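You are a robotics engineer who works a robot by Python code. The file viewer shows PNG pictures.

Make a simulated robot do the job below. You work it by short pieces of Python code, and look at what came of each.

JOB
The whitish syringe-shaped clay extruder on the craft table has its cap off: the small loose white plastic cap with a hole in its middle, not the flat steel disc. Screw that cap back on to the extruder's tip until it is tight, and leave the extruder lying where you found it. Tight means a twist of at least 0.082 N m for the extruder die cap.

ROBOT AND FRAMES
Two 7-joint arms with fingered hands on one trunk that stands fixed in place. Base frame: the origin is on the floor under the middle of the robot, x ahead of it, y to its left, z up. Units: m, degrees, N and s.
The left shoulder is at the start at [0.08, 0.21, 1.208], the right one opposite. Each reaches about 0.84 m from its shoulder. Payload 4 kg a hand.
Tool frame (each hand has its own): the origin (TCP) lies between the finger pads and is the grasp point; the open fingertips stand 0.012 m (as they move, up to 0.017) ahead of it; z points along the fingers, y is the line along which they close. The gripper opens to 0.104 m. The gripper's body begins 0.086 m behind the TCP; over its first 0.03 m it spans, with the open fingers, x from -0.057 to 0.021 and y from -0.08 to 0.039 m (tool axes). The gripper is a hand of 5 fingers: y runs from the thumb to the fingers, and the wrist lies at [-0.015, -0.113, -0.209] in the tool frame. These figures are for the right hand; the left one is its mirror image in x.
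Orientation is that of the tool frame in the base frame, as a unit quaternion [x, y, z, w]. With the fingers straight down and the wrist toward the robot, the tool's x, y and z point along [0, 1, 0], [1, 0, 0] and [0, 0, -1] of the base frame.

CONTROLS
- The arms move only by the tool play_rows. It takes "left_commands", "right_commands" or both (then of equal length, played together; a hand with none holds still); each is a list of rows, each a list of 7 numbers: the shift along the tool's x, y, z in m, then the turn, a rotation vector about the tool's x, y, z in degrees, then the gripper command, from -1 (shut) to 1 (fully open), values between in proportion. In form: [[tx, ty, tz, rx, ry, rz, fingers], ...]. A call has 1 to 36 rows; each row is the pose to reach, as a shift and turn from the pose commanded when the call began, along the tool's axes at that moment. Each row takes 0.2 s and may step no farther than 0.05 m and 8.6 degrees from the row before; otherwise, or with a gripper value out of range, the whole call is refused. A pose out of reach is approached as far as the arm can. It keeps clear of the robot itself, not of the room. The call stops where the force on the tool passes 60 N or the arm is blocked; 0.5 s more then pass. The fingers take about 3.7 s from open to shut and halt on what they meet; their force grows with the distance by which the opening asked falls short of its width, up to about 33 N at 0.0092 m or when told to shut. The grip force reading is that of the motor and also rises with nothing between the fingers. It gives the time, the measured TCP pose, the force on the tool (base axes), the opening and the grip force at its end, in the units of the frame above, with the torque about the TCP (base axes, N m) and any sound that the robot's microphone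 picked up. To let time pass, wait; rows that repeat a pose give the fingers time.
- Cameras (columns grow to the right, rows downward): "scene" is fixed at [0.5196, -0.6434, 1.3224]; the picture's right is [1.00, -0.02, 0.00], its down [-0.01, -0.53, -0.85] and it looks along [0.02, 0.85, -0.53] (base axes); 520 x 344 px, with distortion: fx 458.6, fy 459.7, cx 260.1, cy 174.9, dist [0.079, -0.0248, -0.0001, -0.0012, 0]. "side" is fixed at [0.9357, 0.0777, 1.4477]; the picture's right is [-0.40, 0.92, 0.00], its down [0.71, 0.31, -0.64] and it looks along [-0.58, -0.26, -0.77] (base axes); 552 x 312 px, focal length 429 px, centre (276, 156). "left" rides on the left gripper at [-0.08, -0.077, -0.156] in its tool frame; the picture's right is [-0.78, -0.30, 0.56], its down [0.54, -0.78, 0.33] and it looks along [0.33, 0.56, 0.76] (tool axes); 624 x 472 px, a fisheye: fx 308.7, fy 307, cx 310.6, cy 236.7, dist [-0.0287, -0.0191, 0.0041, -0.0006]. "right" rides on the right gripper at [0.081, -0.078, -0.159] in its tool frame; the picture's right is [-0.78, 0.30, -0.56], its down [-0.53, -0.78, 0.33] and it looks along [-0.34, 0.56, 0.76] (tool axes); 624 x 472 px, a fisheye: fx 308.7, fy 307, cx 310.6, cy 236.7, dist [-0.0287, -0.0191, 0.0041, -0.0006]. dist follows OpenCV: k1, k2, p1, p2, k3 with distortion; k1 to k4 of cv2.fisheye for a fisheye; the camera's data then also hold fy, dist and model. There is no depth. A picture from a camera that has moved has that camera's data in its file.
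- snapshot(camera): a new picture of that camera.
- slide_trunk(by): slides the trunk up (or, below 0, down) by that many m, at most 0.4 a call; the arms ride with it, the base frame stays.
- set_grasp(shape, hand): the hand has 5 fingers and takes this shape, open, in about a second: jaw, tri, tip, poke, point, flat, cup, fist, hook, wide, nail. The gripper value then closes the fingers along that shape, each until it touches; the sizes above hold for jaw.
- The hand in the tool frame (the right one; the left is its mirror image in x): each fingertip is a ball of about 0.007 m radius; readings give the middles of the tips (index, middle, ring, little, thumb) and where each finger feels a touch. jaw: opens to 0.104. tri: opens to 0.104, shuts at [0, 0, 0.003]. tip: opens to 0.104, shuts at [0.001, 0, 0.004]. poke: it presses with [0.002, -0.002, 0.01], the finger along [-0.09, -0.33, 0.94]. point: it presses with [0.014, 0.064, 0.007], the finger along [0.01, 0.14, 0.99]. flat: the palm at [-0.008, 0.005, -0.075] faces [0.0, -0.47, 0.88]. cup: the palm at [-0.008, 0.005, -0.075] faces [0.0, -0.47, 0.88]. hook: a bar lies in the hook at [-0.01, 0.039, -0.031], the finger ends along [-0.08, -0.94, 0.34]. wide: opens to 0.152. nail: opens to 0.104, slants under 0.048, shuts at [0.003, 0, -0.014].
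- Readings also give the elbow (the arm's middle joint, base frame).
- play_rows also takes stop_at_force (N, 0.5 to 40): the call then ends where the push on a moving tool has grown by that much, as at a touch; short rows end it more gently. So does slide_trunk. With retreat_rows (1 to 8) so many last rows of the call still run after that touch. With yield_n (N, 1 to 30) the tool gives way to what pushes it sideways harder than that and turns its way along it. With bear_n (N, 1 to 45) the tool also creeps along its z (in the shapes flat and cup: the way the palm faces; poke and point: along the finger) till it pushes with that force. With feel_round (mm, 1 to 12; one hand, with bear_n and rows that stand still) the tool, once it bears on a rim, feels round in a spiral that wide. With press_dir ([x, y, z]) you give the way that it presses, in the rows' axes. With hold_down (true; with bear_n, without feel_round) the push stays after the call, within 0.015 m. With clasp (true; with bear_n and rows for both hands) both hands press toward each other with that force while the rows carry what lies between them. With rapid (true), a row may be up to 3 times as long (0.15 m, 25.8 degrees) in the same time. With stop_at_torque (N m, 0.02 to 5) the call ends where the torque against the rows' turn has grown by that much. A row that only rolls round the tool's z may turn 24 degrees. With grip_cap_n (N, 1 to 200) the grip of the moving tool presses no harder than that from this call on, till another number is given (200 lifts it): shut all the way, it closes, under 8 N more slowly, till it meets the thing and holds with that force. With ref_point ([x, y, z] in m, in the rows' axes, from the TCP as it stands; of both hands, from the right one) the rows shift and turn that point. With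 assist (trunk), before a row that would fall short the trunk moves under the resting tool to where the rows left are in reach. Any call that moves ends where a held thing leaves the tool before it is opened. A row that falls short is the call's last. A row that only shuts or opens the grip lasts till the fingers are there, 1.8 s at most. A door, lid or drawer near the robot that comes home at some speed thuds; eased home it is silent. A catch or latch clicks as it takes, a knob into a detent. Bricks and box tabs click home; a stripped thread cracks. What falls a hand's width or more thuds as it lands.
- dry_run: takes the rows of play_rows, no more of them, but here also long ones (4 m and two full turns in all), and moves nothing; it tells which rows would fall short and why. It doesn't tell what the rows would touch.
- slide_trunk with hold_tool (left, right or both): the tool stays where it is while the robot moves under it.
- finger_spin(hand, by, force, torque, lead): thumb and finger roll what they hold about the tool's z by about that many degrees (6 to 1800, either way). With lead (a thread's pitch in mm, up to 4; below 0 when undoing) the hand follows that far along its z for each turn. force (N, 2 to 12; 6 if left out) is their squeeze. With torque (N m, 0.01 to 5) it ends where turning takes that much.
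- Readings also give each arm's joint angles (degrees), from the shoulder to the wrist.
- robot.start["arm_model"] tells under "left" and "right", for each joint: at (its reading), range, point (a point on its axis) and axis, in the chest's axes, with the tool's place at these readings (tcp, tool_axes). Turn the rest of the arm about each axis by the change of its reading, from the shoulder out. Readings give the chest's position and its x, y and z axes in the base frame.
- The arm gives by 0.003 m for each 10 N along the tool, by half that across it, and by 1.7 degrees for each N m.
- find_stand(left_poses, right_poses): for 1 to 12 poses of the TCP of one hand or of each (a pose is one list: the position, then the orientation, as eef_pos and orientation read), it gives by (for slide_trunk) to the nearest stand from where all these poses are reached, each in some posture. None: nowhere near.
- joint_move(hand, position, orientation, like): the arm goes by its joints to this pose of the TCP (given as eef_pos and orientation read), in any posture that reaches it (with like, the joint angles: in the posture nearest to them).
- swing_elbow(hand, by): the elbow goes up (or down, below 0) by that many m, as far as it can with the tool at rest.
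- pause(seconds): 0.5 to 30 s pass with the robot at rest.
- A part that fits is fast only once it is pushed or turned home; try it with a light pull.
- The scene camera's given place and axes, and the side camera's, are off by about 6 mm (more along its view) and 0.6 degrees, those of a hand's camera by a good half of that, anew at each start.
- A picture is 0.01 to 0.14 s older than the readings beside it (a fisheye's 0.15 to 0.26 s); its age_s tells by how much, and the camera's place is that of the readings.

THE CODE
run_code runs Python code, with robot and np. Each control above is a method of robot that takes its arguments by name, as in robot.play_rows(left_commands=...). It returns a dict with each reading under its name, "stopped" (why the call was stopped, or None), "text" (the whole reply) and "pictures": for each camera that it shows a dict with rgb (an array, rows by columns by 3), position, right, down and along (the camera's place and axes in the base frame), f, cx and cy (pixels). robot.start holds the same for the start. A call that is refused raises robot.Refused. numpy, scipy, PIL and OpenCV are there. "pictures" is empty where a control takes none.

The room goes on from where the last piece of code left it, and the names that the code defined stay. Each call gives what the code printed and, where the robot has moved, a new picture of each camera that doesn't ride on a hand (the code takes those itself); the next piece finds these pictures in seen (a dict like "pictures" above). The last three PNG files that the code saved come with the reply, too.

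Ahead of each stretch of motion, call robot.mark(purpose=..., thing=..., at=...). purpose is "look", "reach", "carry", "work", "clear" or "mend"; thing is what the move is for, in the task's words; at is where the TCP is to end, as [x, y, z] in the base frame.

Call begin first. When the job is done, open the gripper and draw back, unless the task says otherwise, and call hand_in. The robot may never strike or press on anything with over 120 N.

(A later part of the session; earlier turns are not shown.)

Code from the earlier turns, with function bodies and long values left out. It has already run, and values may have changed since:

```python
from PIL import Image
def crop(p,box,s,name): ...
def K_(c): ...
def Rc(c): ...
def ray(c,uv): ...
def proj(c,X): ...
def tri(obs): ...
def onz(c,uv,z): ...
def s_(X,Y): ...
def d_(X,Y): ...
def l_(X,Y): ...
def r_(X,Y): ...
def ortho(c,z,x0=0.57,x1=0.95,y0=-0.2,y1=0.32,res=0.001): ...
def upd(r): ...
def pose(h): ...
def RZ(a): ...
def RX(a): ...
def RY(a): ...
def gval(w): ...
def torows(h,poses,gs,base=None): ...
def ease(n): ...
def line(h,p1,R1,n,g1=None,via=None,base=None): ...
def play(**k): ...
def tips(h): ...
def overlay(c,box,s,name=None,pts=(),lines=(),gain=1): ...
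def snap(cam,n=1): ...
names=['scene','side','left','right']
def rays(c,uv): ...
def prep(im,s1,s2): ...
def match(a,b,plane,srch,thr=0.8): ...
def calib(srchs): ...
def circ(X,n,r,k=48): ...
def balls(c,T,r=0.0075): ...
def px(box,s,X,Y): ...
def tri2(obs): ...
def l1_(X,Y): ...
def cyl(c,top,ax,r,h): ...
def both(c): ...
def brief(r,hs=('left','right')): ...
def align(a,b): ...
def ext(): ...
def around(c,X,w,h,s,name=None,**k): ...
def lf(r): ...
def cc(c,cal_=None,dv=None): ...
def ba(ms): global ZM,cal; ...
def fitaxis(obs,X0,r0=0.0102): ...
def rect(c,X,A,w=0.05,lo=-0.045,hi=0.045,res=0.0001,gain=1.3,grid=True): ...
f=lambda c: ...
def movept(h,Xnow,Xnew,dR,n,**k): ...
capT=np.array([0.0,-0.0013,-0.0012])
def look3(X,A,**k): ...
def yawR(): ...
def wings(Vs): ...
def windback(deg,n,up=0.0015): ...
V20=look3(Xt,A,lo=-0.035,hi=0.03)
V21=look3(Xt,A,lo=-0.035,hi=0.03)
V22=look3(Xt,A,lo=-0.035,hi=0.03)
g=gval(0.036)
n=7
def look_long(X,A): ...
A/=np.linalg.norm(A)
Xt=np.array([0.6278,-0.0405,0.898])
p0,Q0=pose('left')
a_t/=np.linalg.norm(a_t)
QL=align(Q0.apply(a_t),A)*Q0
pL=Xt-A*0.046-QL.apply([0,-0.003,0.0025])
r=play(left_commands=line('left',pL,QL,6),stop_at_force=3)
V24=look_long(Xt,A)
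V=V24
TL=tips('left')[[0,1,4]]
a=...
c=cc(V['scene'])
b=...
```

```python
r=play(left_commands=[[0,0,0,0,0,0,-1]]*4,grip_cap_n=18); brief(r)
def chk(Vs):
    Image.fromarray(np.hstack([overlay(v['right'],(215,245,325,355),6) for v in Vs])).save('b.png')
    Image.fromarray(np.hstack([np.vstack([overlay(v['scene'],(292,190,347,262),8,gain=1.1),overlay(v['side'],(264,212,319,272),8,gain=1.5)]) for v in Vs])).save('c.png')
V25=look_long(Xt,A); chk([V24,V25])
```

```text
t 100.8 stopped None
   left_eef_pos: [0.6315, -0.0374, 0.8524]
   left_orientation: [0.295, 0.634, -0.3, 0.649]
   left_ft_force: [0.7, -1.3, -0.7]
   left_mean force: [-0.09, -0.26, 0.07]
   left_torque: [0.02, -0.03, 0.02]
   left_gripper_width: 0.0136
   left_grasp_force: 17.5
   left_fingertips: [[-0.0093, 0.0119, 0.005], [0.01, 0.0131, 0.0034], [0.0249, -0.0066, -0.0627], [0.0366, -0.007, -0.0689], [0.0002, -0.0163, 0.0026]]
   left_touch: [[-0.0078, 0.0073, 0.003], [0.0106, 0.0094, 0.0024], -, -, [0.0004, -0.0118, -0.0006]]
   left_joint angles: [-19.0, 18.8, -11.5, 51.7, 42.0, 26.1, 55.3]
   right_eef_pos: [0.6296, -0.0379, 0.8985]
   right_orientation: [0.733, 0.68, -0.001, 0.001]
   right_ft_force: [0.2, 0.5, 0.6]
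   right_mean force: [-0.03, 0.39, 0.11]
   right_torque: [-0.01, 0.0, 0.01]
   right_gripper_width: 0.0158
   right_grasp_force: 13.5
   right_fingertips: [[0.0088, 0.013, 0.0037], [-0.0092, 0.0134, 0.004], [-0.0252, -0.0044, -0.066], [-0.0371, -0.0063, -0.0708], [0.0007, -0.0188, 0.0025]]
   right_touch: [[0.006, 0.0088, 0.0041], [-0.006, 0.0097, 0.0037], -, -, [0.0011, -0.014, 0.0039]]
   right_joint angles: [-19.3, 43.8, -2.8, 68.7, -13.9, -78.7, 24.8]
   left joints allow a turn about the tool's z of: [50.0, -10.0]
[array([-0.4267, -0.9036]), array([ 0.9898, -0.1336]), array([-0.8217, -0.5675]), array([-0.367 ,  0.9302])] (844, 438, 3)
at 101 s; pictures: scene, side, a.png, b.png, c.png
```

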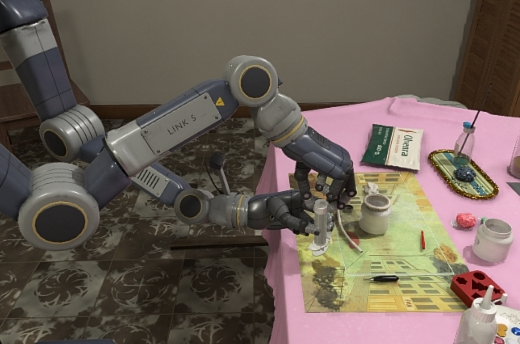

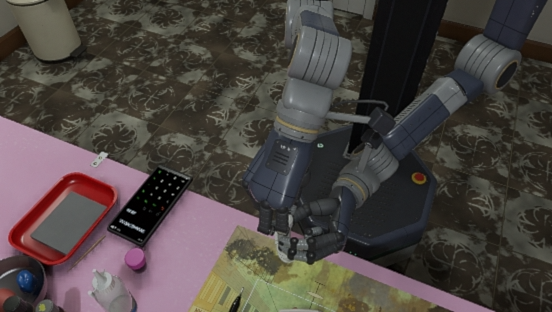

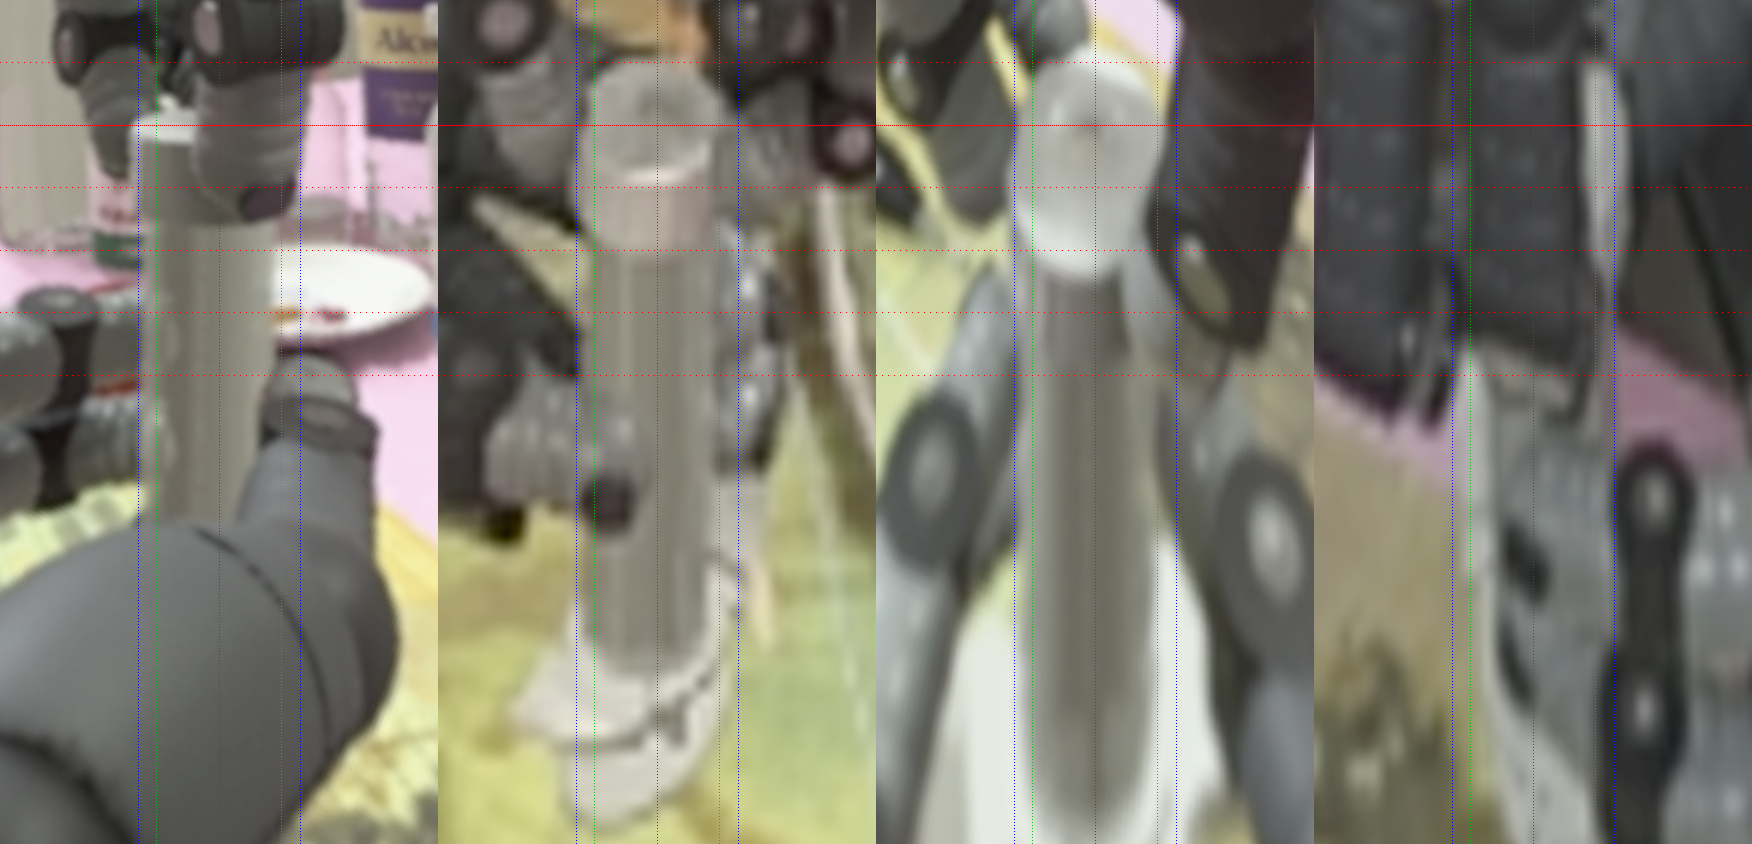

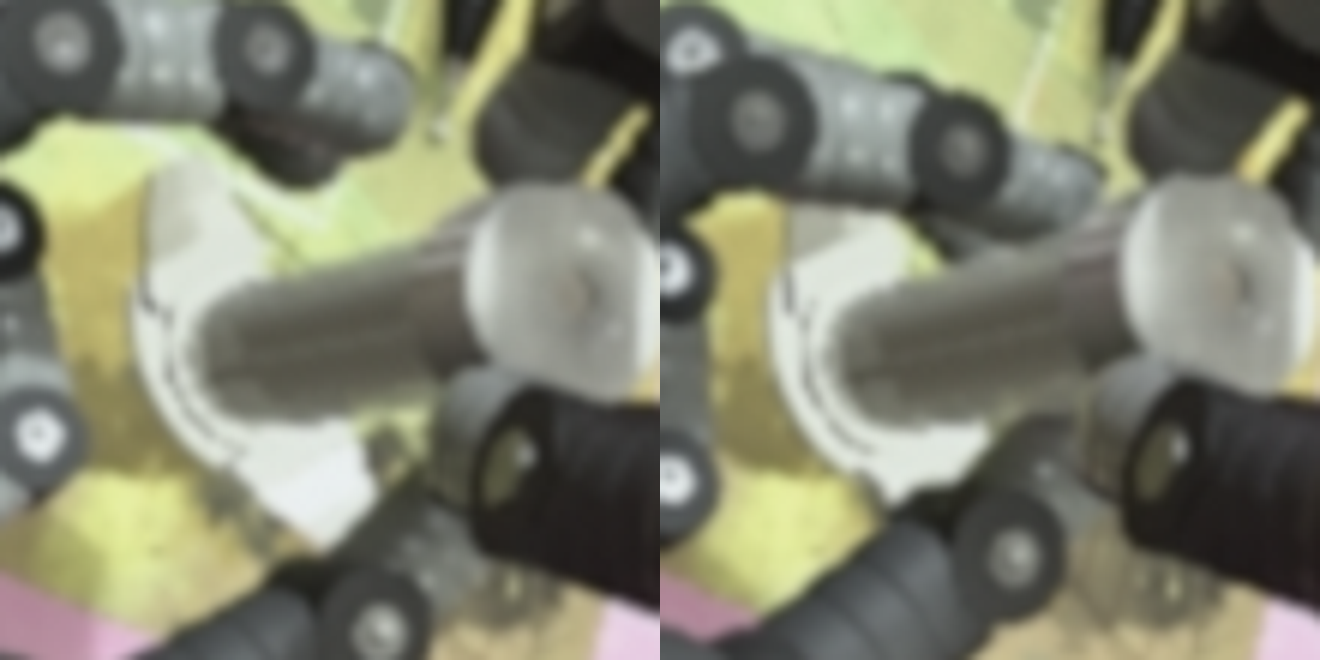

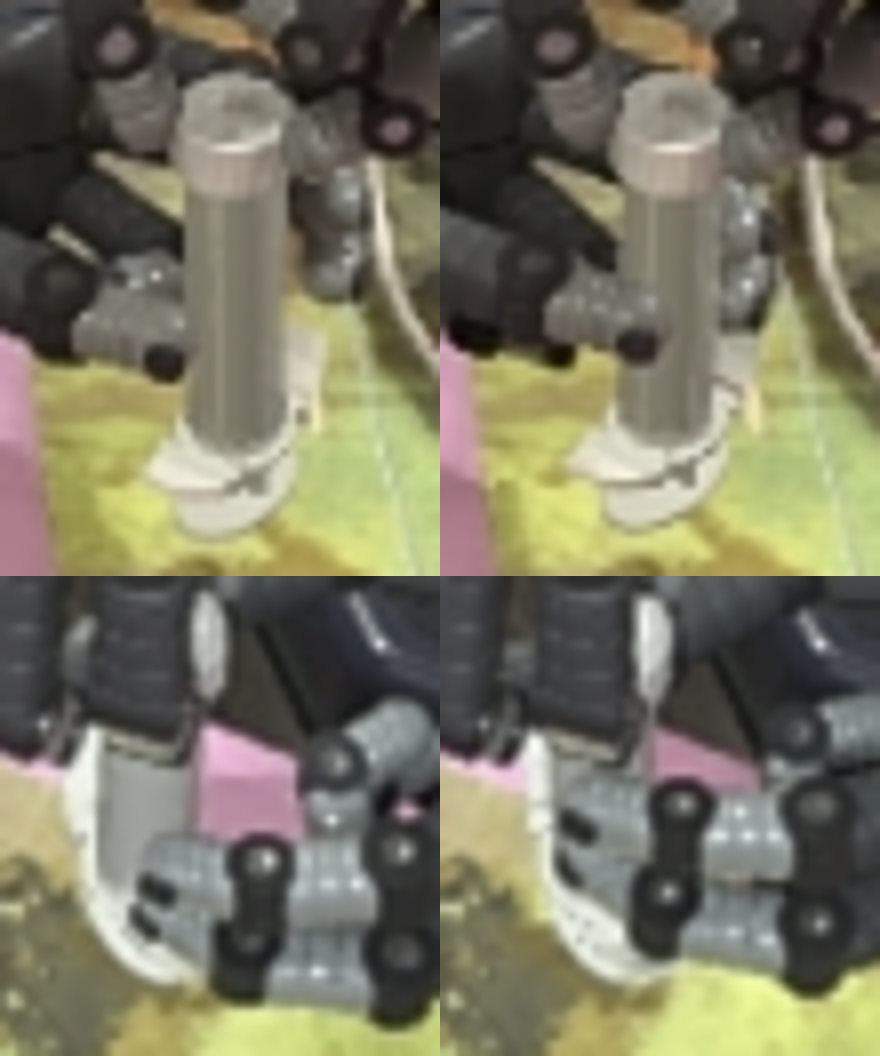

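```python
A=np.array([-0.027,-0.055,1]);A/=np.linalg.norm(A)
robot.mark(purpose='work',thing='extruder die cap',at=pose('right')[0].tolist())
def tq(r): print('t',r['t'],'yaw',yawR(),'Tz R',r['right_torque'][2],'L',r['left_torque'][2],'F',r['right_ft_force'],r['left_ft_force'],r['stopped']); lf(r)
def tighten(deg,step,T):
    ax=pose('right')[1].inv().apply(-A); n=int(round(deg/step))
    return play(right_commands=[[0,0,0,*map(float,ax*step*(i+1)),-1] for i in range(n)],stop_at_torque=T,ref_point=[0,-0.0013,0.004])
r=tighten(16,2,0.11); brief(r); tq(r)
V26=look_long(Xt,A); chk([V25,V26])
```

```text
t 102.7 stopped None
   left_eef_pos: [0.6314, -0.0376, 0.8524]
   left_orientation: [0.295, 0.633, -0.302, 0.648]
   left_ft_force: [0.1, -0.8, 0.6]
   left_torque: [0.05, 0.0, -0.06]
   left_gripper_width: 0.0135
   left_grasp_force: 17.7
   left_fingertips: [[-0.0093, 0.0119, 0.005], [0.01, 0.0131, 0.0034], [0.0246, -0.0051, -0.0646], [0.0369, -0.006, -0.0701], [0.0008, -0.0149, 0.004]]
   left_touch: [[-0.0081, 0.0062, 0.0023], [0.0101, 0.0086, 0.0017], -, -, [0.0004, -0.0112, 0.0011]]
   left_joint angles: [-18.9, 18.8, -11.6, 51.7, 41.8, 26.0, 55.5]
   right_eef_pos: [0.6293, -0.0382, 0.8984]
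   right_orientation: [0.819, 0.573, -0.003, -0.009]
   right_ft_force: [0.2, 0.3, -0.2]
   right_torque: [0.0, 0.03, 0.06]
   right_gripper_width: 0.0156
   right_grasp_force: 13.5
   right_fingertips: [[0.0088, 0.013, 0.0037], [-0.0092, 0.0134, 0.004], [-0.0252, -0.0044, -0.066], [-0.0371, -0.0063, -0.0708], [-0.0011, -0.0185, 0.0031]]
   right_touch: [[0.0057, 0.0092, 0.0041], [-0.0065, 0.01, 0.004], -, -, [-0.001, -0.0149, 0.0035]]
   right_joint angles: [-22.6, 46.6, -2.3, 64.1, -22.7, -83.7, 41.7]
   right joints allow a turn about the tool's z of: [60.0, -120.0]
t 102.7 yaw -20.0 Tz R 0.06 L -0.06 F [0.2, 0.3, -0.2] [0.1, -0.8, 0.6] None
102.7 0.0135 17.7 [[-0.0093, 0.0119, 0.005], [0.01, 0.0131, 0.0034], [0.0008, -0.0149, 0.004]] [[-0.0081, 0.0062, 0.0023], [0.0101, 0.0086, 0.0017], None, None, [0.0004, -0.0112, 0.0011]]
[array([-0.4307, -0.9004]), array([ 0.9877, -0.1551]), array([-0.9411, -0.3351]), array([-0.4267,  0.9036])] (844, 438, 3)
at 103 s; pictures: scene, side, a.png, b.png, c.png
```

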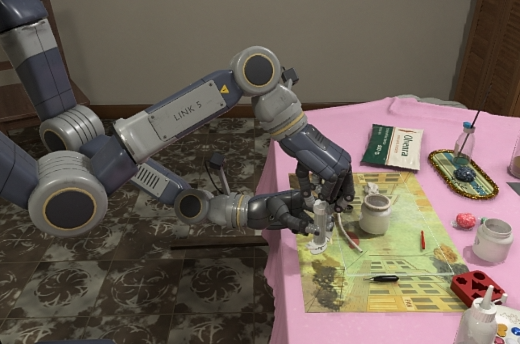

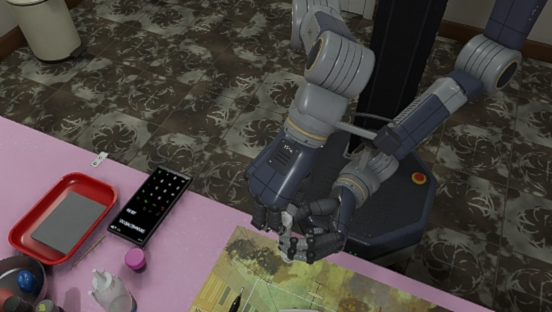

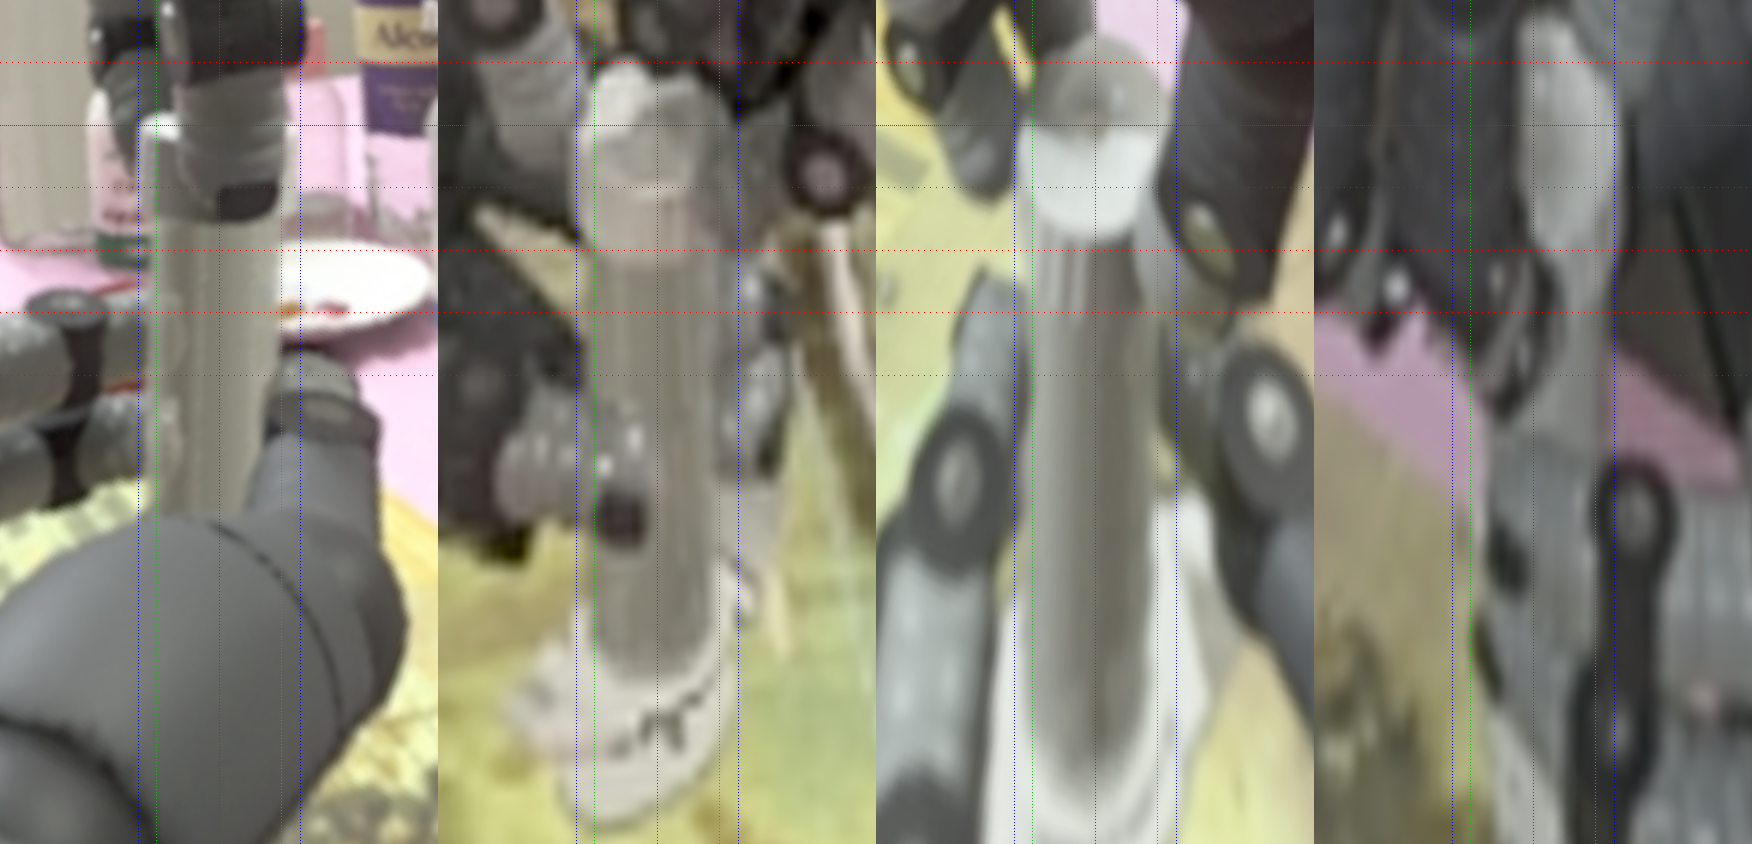

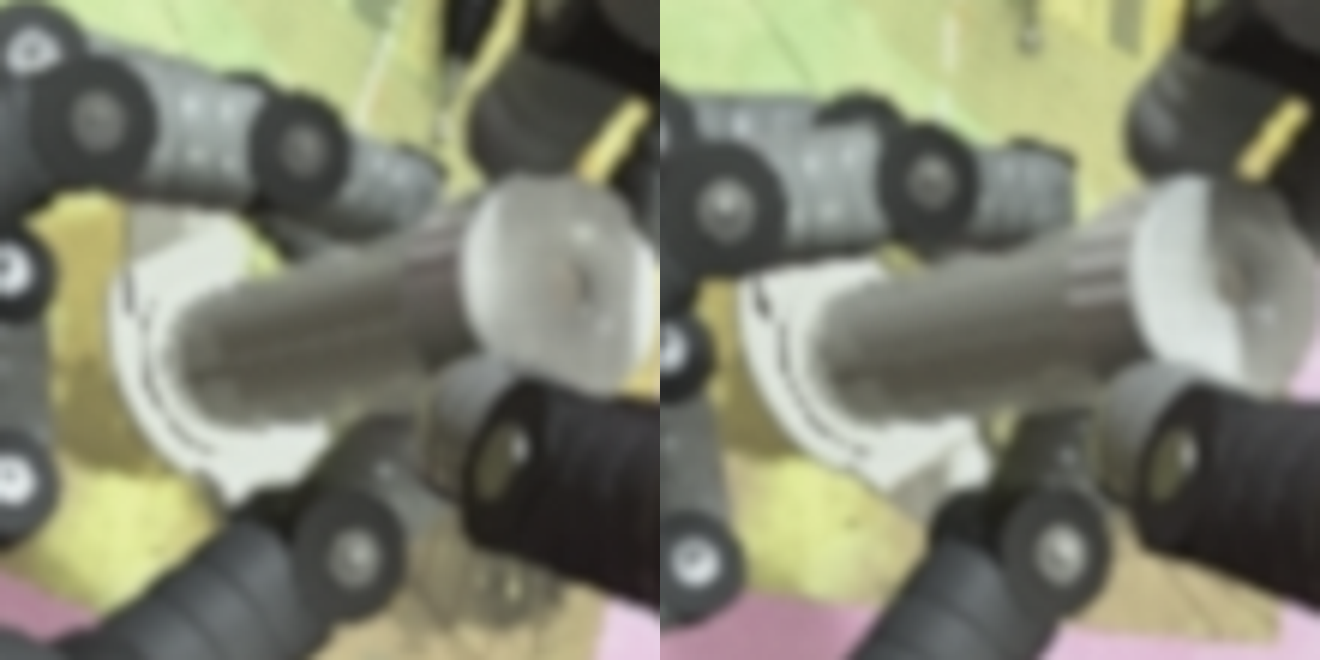

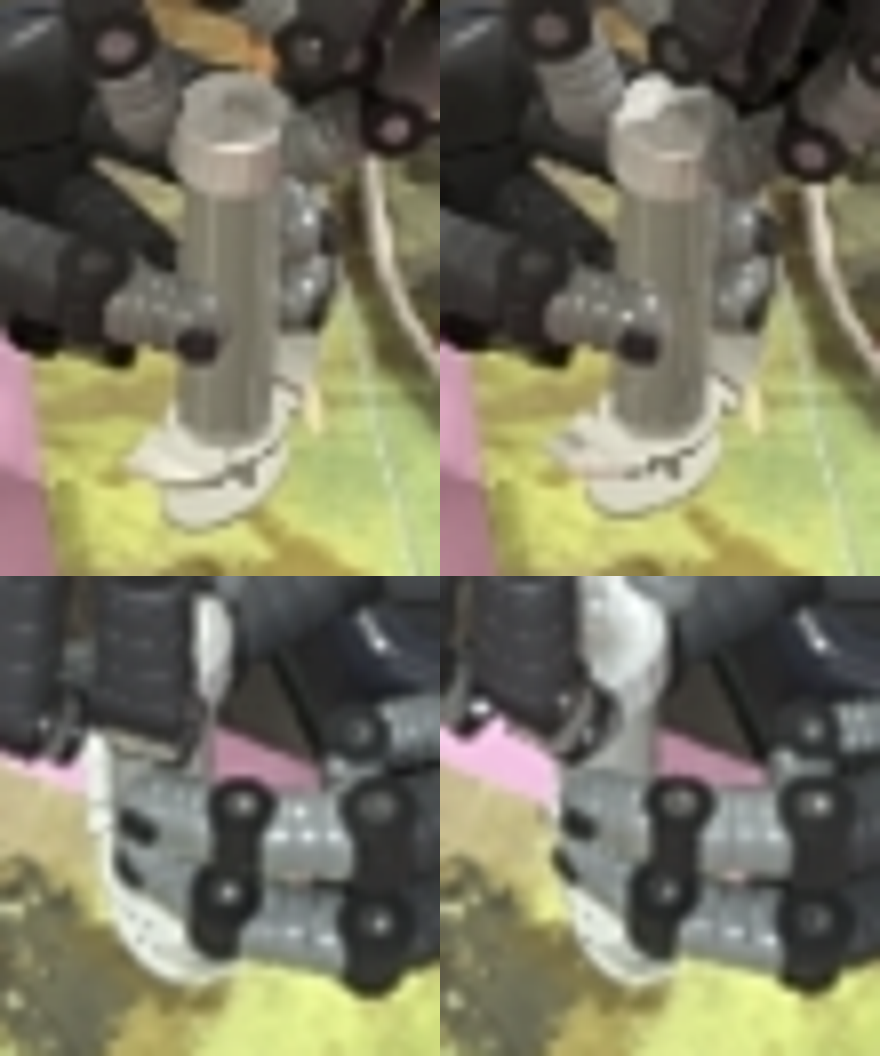

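```python
robot.mark(purpose='mend',thing='clay extruder (hold it by its wing so it cannot turn)',at=(pose('left')[0]+pose('left')[1].apply([0,0,-0.005])).tolist())
g=gval(0.036)
r=play(left_commands=[[0,0,0,0,0,0,g],[0,0,-0.0025,0,0,0,g],[0,0,-0.005,0,0,0,g]]); brief(r)
V27=look_long(Xt,A); chk([V26,V27])
```

```text
t 104.6 stopped None
   left_eef_pos: [0.6291, -0.0339, 0.8522]
   left_orientation: [0.294, 0.634, -0.303, 0.648]
   left_ft_force: [0.2, -0.1, 0.6]
   left_torque: [-0.02, 0.0, -0.02]
   left_gripper_width: 0.0357
   left_grasp_force: 0.0
   left_fingertips: [[-0.0089, 0.0263, 0.0044], [0.0086, 0.0251, 0.0042], [0.0249, -0.0067, -0.0569], [0.0372, -0.0081, -0.0613], [-0.0006, -0.0262, 0.0027]]
   left_joint angles: [-18.4, 17.9, -11.6, 52.9, 41.6, 25.6, 55.5]
   right_eef_pos: [0.6291, -0.0384, 0.8983]
   right_orientation: [0.819, 0.574, -0.003, -0.007]
   right_ft_force: [0.8, -0.9, -0.5]
   right_torque: [-0.03, -0.02, -0.01]
   right_gripper_width: 0.0166
   right_grasp_force: 9.5
   right_fingertips: [[0.0075, 0.0125, 0.0038], [-0.0078, 0.0132, 0.0035], [-0.0252, -0.0044, -0.066], [-0.0371, -0.0063, -0.0708], [-0.0004, -0.0204, 0.0031]]
   right_touch: [[0.005, 0.0095, 0.0039], [-0.0068, 0.0085, 0.0045], -, -, [-0.0001, -0.0139, 0.0046]]
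   right_joint angles: [-22.6, 46.6, -2.4, 64.1, -22.7, -83.7, 41.7]
   left joints allow a turn about the tool's z of: [50.0, -10.0]
[array([-0.4347, -0.8985]), array([ 0.9877, -0.1551]), array([-0.9406, -0.3367]), array([-0.4267,  0.9036])] (844, 438, 3)
at 105 s; pictures: scene, side, a.png, b.png, c.png
```

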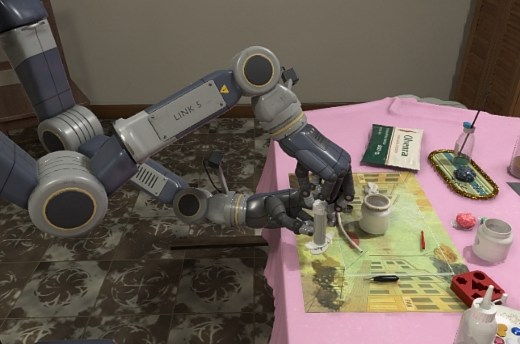

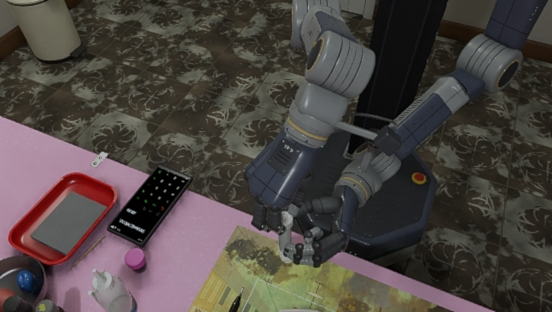

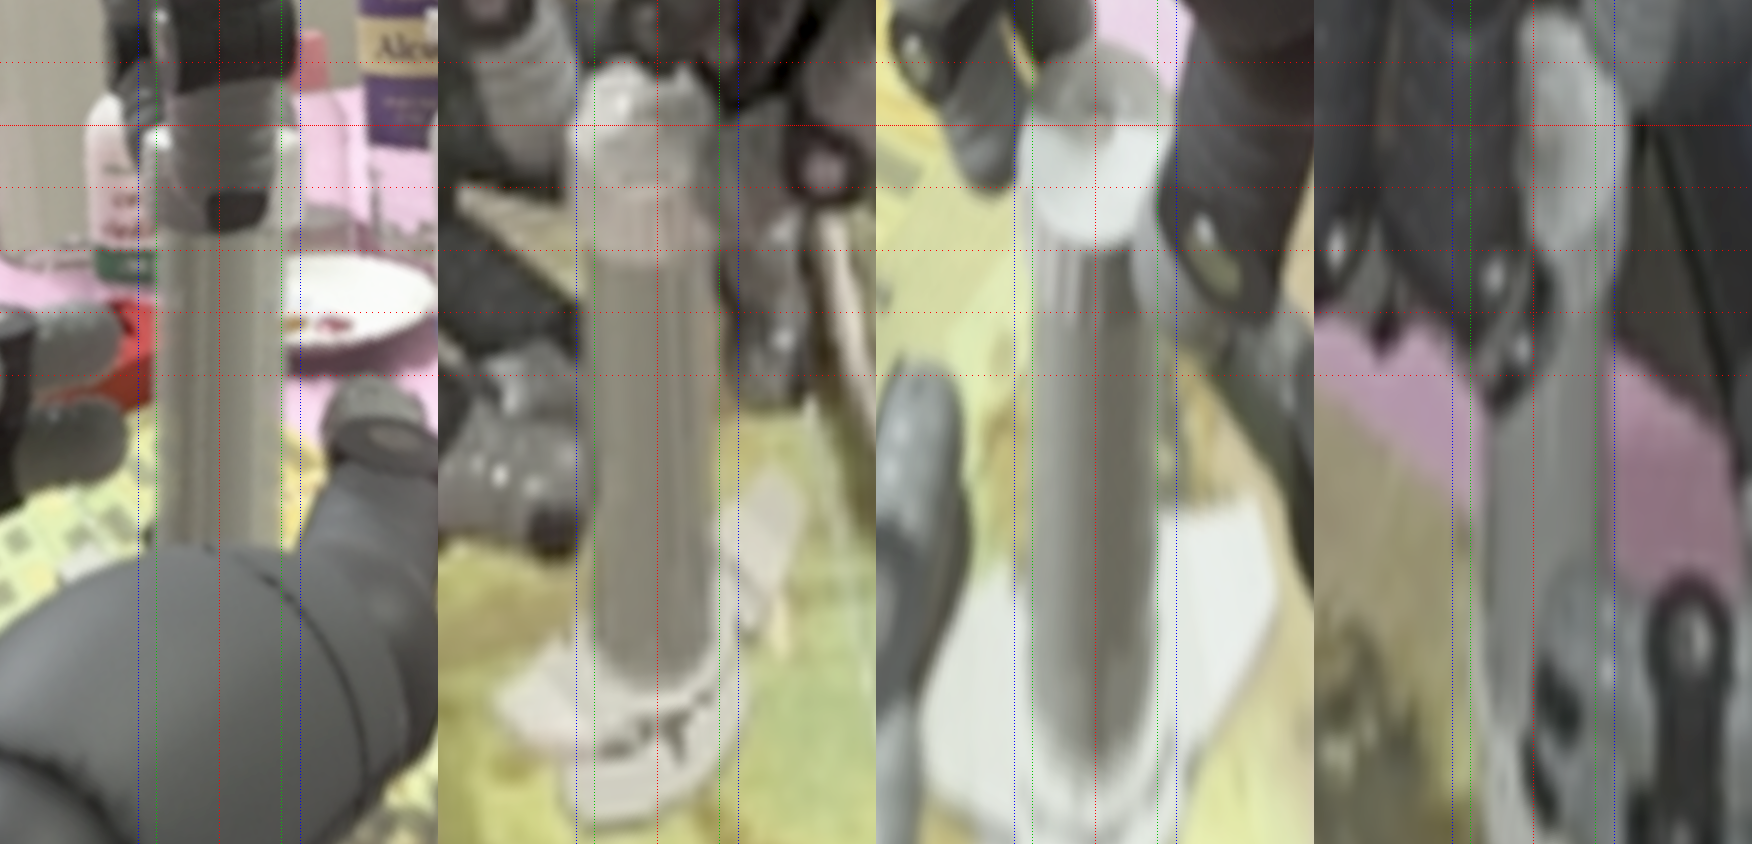

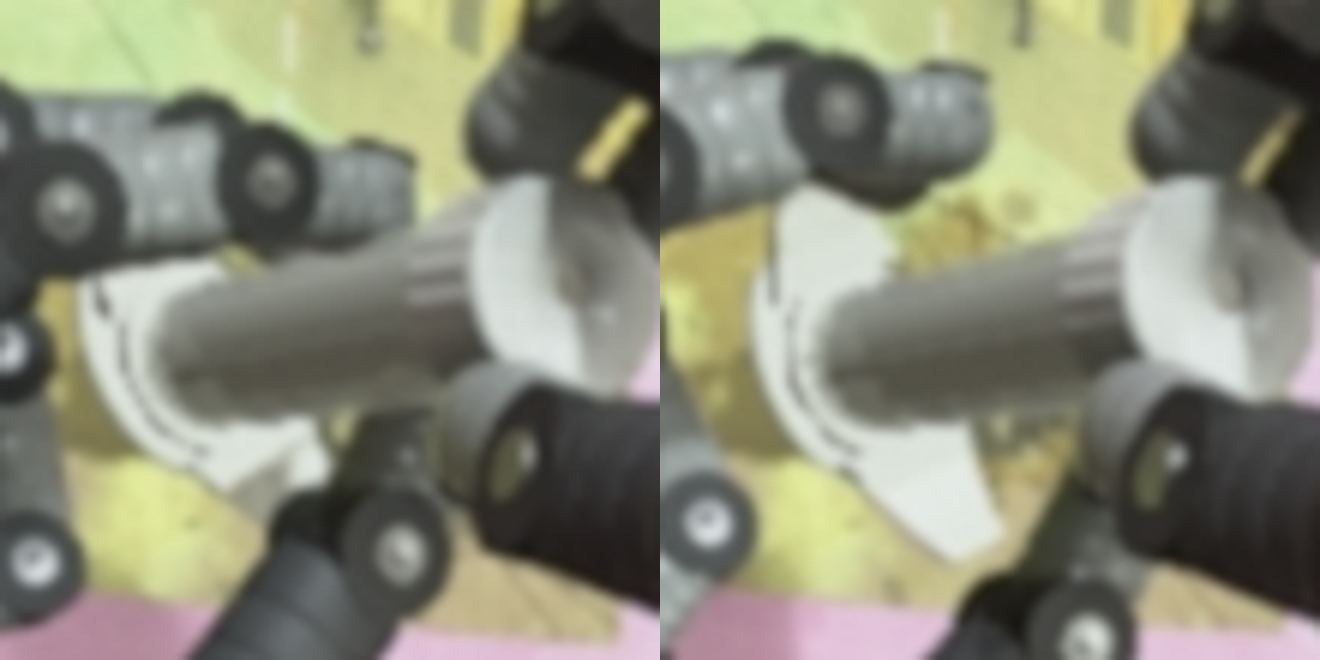

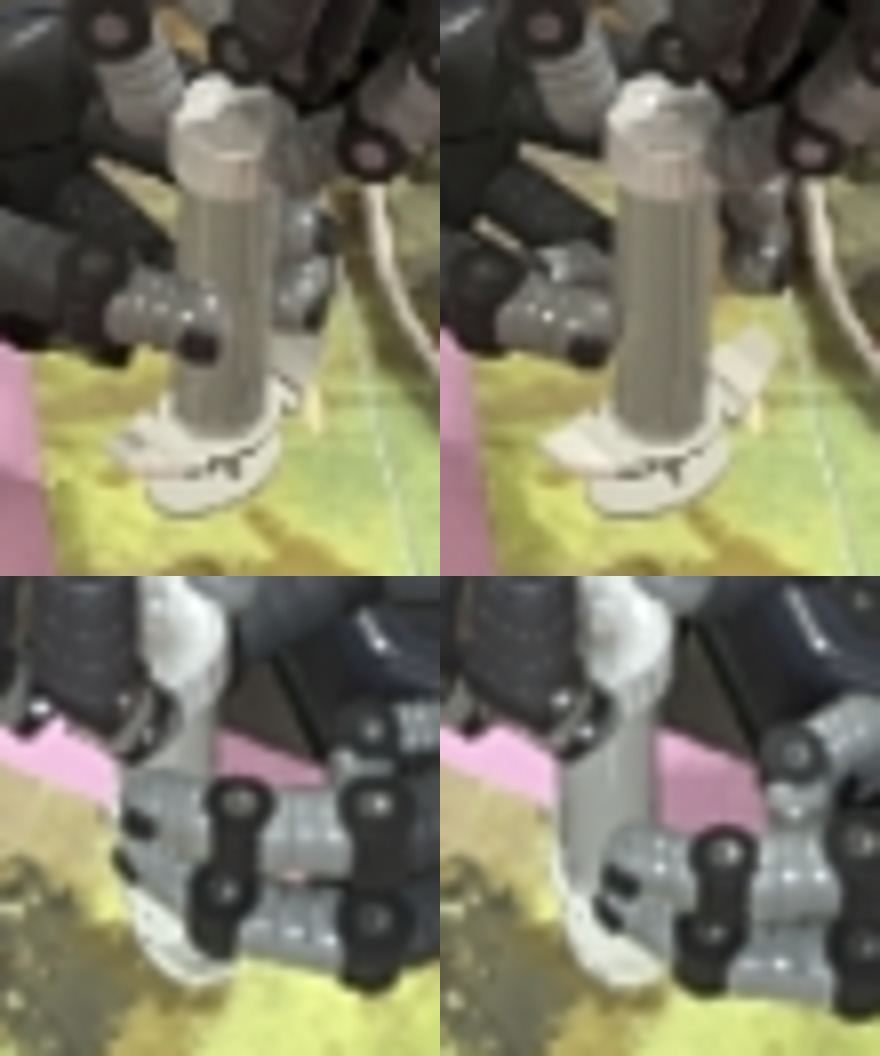

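```python
V=V27
Wn,e=tri2([(V['right'],px((215,245),6,979-660,548)),(V['scene'],px((292,190),8,552-440,452))]);print(Wn,e)
Wf,e=tri2([(V['right'],px((215,245),6,806-660,186)),(V['scene'],px((292,190),8,769-440,338))]);print(Wf,e)
Fl,e=tri2([(V['right'],px((215,245),6,880-660,352)),(V['scene'],px((292,190),8,662-440,415))]);print(Fl,e)
d=Wf-Wn; print('span',np.linalg.norm(d),'az',np.degrees(np.arctan2(d[1],d[0])),'s tips',(Xt-(Wf+Wn)/2)@A,'s flange',(Xt-Fl)@A)
p,Q=pose('left'); print(Q.inv().apply(np.array([Wn,Wf,Fl,Xt,Xt-A*0.046,Xt-A*0.08])-p)); print(Q.as_matrix().T)
# left finger joints from right + side cameras
for nm,a,b in [('index DIP',(838-660,110),(722-440,852-576))]:
    J,e=tri2([(V['right'],px((215,245),6,*a)),(V['side'],px((264,212),8,*b))]); print(nm,Q.inv().apply(J-p),e)
c=cc(V['right']); overlay(c,(150,215,340,375),7,'a.png',[tips('left')],lines=[circ(Xt-A*0.08,A,0.0102),circ(Xt-A*0.072,A,0.031)])
c=cc(V['scene']); overlay(c,(280,190,350,262),12,'b.png',[tips('left')],lines=[circ(Xt-A*0.08,A,0.0102),circ(Xt-A*0.072,A,0.031),circ(Xt,A,0.0125)])
```

```text
[ 0.6047 -0.0508  0.8192] [0.0001, 0.0001]
[ 0.6531 -0.0197  0.8235] [0.0017, 0.0017]
[ 0.6307 -0.0353  0.816 ] [0.0008, 0.0008]
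span 0.05768273067591242 az 32.79521007592447 s tips 0.07684342589873734 s flange 0.08221029956835899
[[ 0.033  -0.0295 -0.0035]
 [ 0.0287  0.0276  0.0039]
 [ 0.0362  0.0004  0.0012]
 [-0.0457 -0.0054  0.0053]
 [ 0.0002 -0.0027  0.0031]
 [ 0.0341 -0.0007  0.0014]]
[[ 0.0126 -0.0199 -0.9997]
 [ 0.7654  0.6435 -0.0032]
 [ 0.6434 -0.7651  0.0233]]
index DIP [-0.019   0.0319 -0.0096] [0.0004, 0.0004]
at 105 s; pictures: a.png, b.png
```

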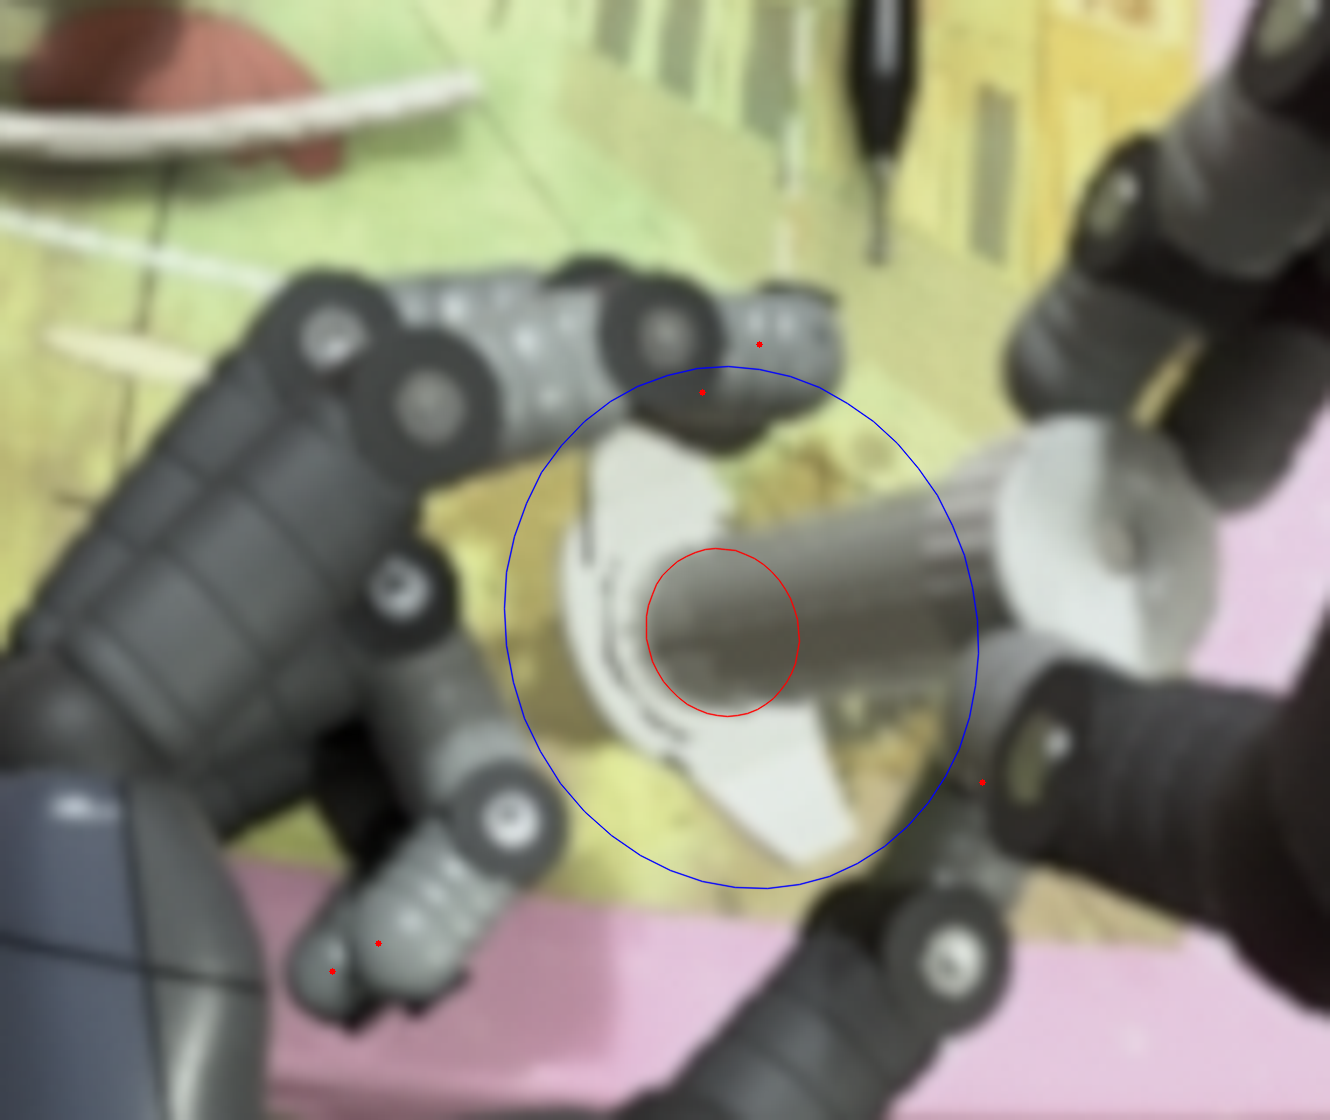

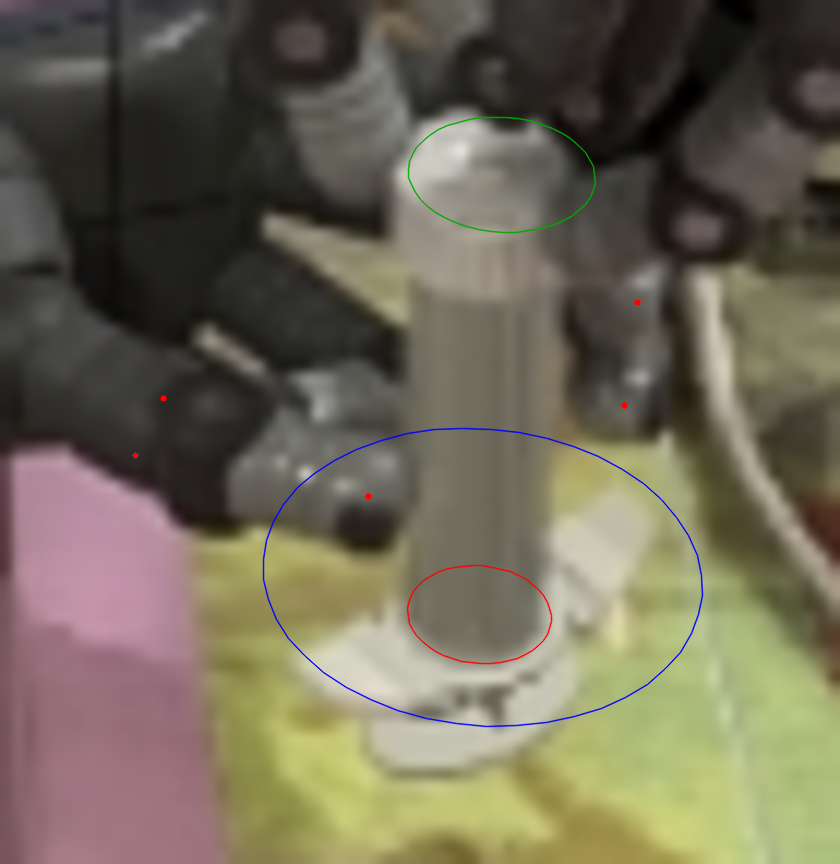

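```python
n=12; ax=pose('right')[1].inv().apply(A); s=ease(n); u=np.r_[np.zeros(4),ease(n-4)]
sa=np.r_[ease(n-2),1,1]
r=play(right_commands=[[*map(float,ax*0.0185*b),*map(float,ax*62*a),-1] for a,b in zip(sa,u)],ref_point=[0,-0.0015,0.004],stop_at_force=2.5); brief(r); print(yawR())
Xt=Xt+A*0.0185
V28=look_long(Xt,A); V=V28
def det(V):
    c=cc(V['right']); overlay(c,(160,215,340,375),6,'b.png',[tips('left')[[0,1,4]]],lines=[circ(Xt-A*0.082,A,0.0102),circ(Xt-A*0.0755,A,0.030)])
    a=overlay(cc(V['scene']),(285,180,350,255),11,None,[tips('left')[[0,1,4]]],gain=1.2); b=overlay(cc(V['side']),(258,200,323,275),11,None,[tips('left')[[0,1,4]]],gain=1.6)
    Image.fromarray(np.hstack([a,b])).save('c.png')
det(V)
```

```text
t 107.6 stopped None
   left_eef_pos: [0.629, -0.0339, 0.8523]
   left_orientation: [0.294, 0.634, -0.303, 0.648]
   left_ft_force: [0.4, 0.2, 0.0]
   left_torque: [0.0, 0.05, 0.03]
   left_gripper_width: 0.0357
   left_grasp_force: 0.0
   left_fingertips: [[-0.0089, 0.0263, 0.0044], [0.0086, 0.0251, 0.0042], [0.0249, -0.0067, -0.0569], [0.0362, -0.0085, -0.0618], [-0.0006, -0.0262, 0.0027]]
   left_joint angles: [-18.4, 17.8, -11.6, 52.9, 41.6, 25.6, 55.5]
   right_eef_pos: [0.6267, -0.0378, 0.9172]
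   right_orientation: [0.407, 0.913, 0.011, 0.02]
   right_ft_force: [1.1, -0.6, 0.5]
   right_torque: [0.01, -0.01, -0.01]
   right_gripper_width: 0.0166
   right_grasp_force: 9.2
   right_fingertips: [[0.0075, 0.0125, 0.0038], [-0.0078, 0.0132, 0.0035], [-0.0252, -0.0044, -0.066], [-0.0371, -0.0063, -0.0708], [-0.0004, -0.0204, 0.0031]]
   right_touch: [[0.005, 0.0093, 0.0043], [-0.0067, 0.0102, 0.0039], -, -, [-0.0001, -0.0137, 0.0039]]
   right_joint angles: [-8.6, 45.8, -3.0, 68.1, 20.1, -78.5, -28.8]
   right joints allow a turn about the tool's z of: [130.0, -70.0]
42.0
[array([-0.4336, -0.899 ]), array([ 0.9877, -0.1551]), array([-0.1475, -0.9873]), array([-0.4267,  0.9036])] (844, 438, 3)
at 108 s; pictures: scene, side, a.png, b.png, c.png
```

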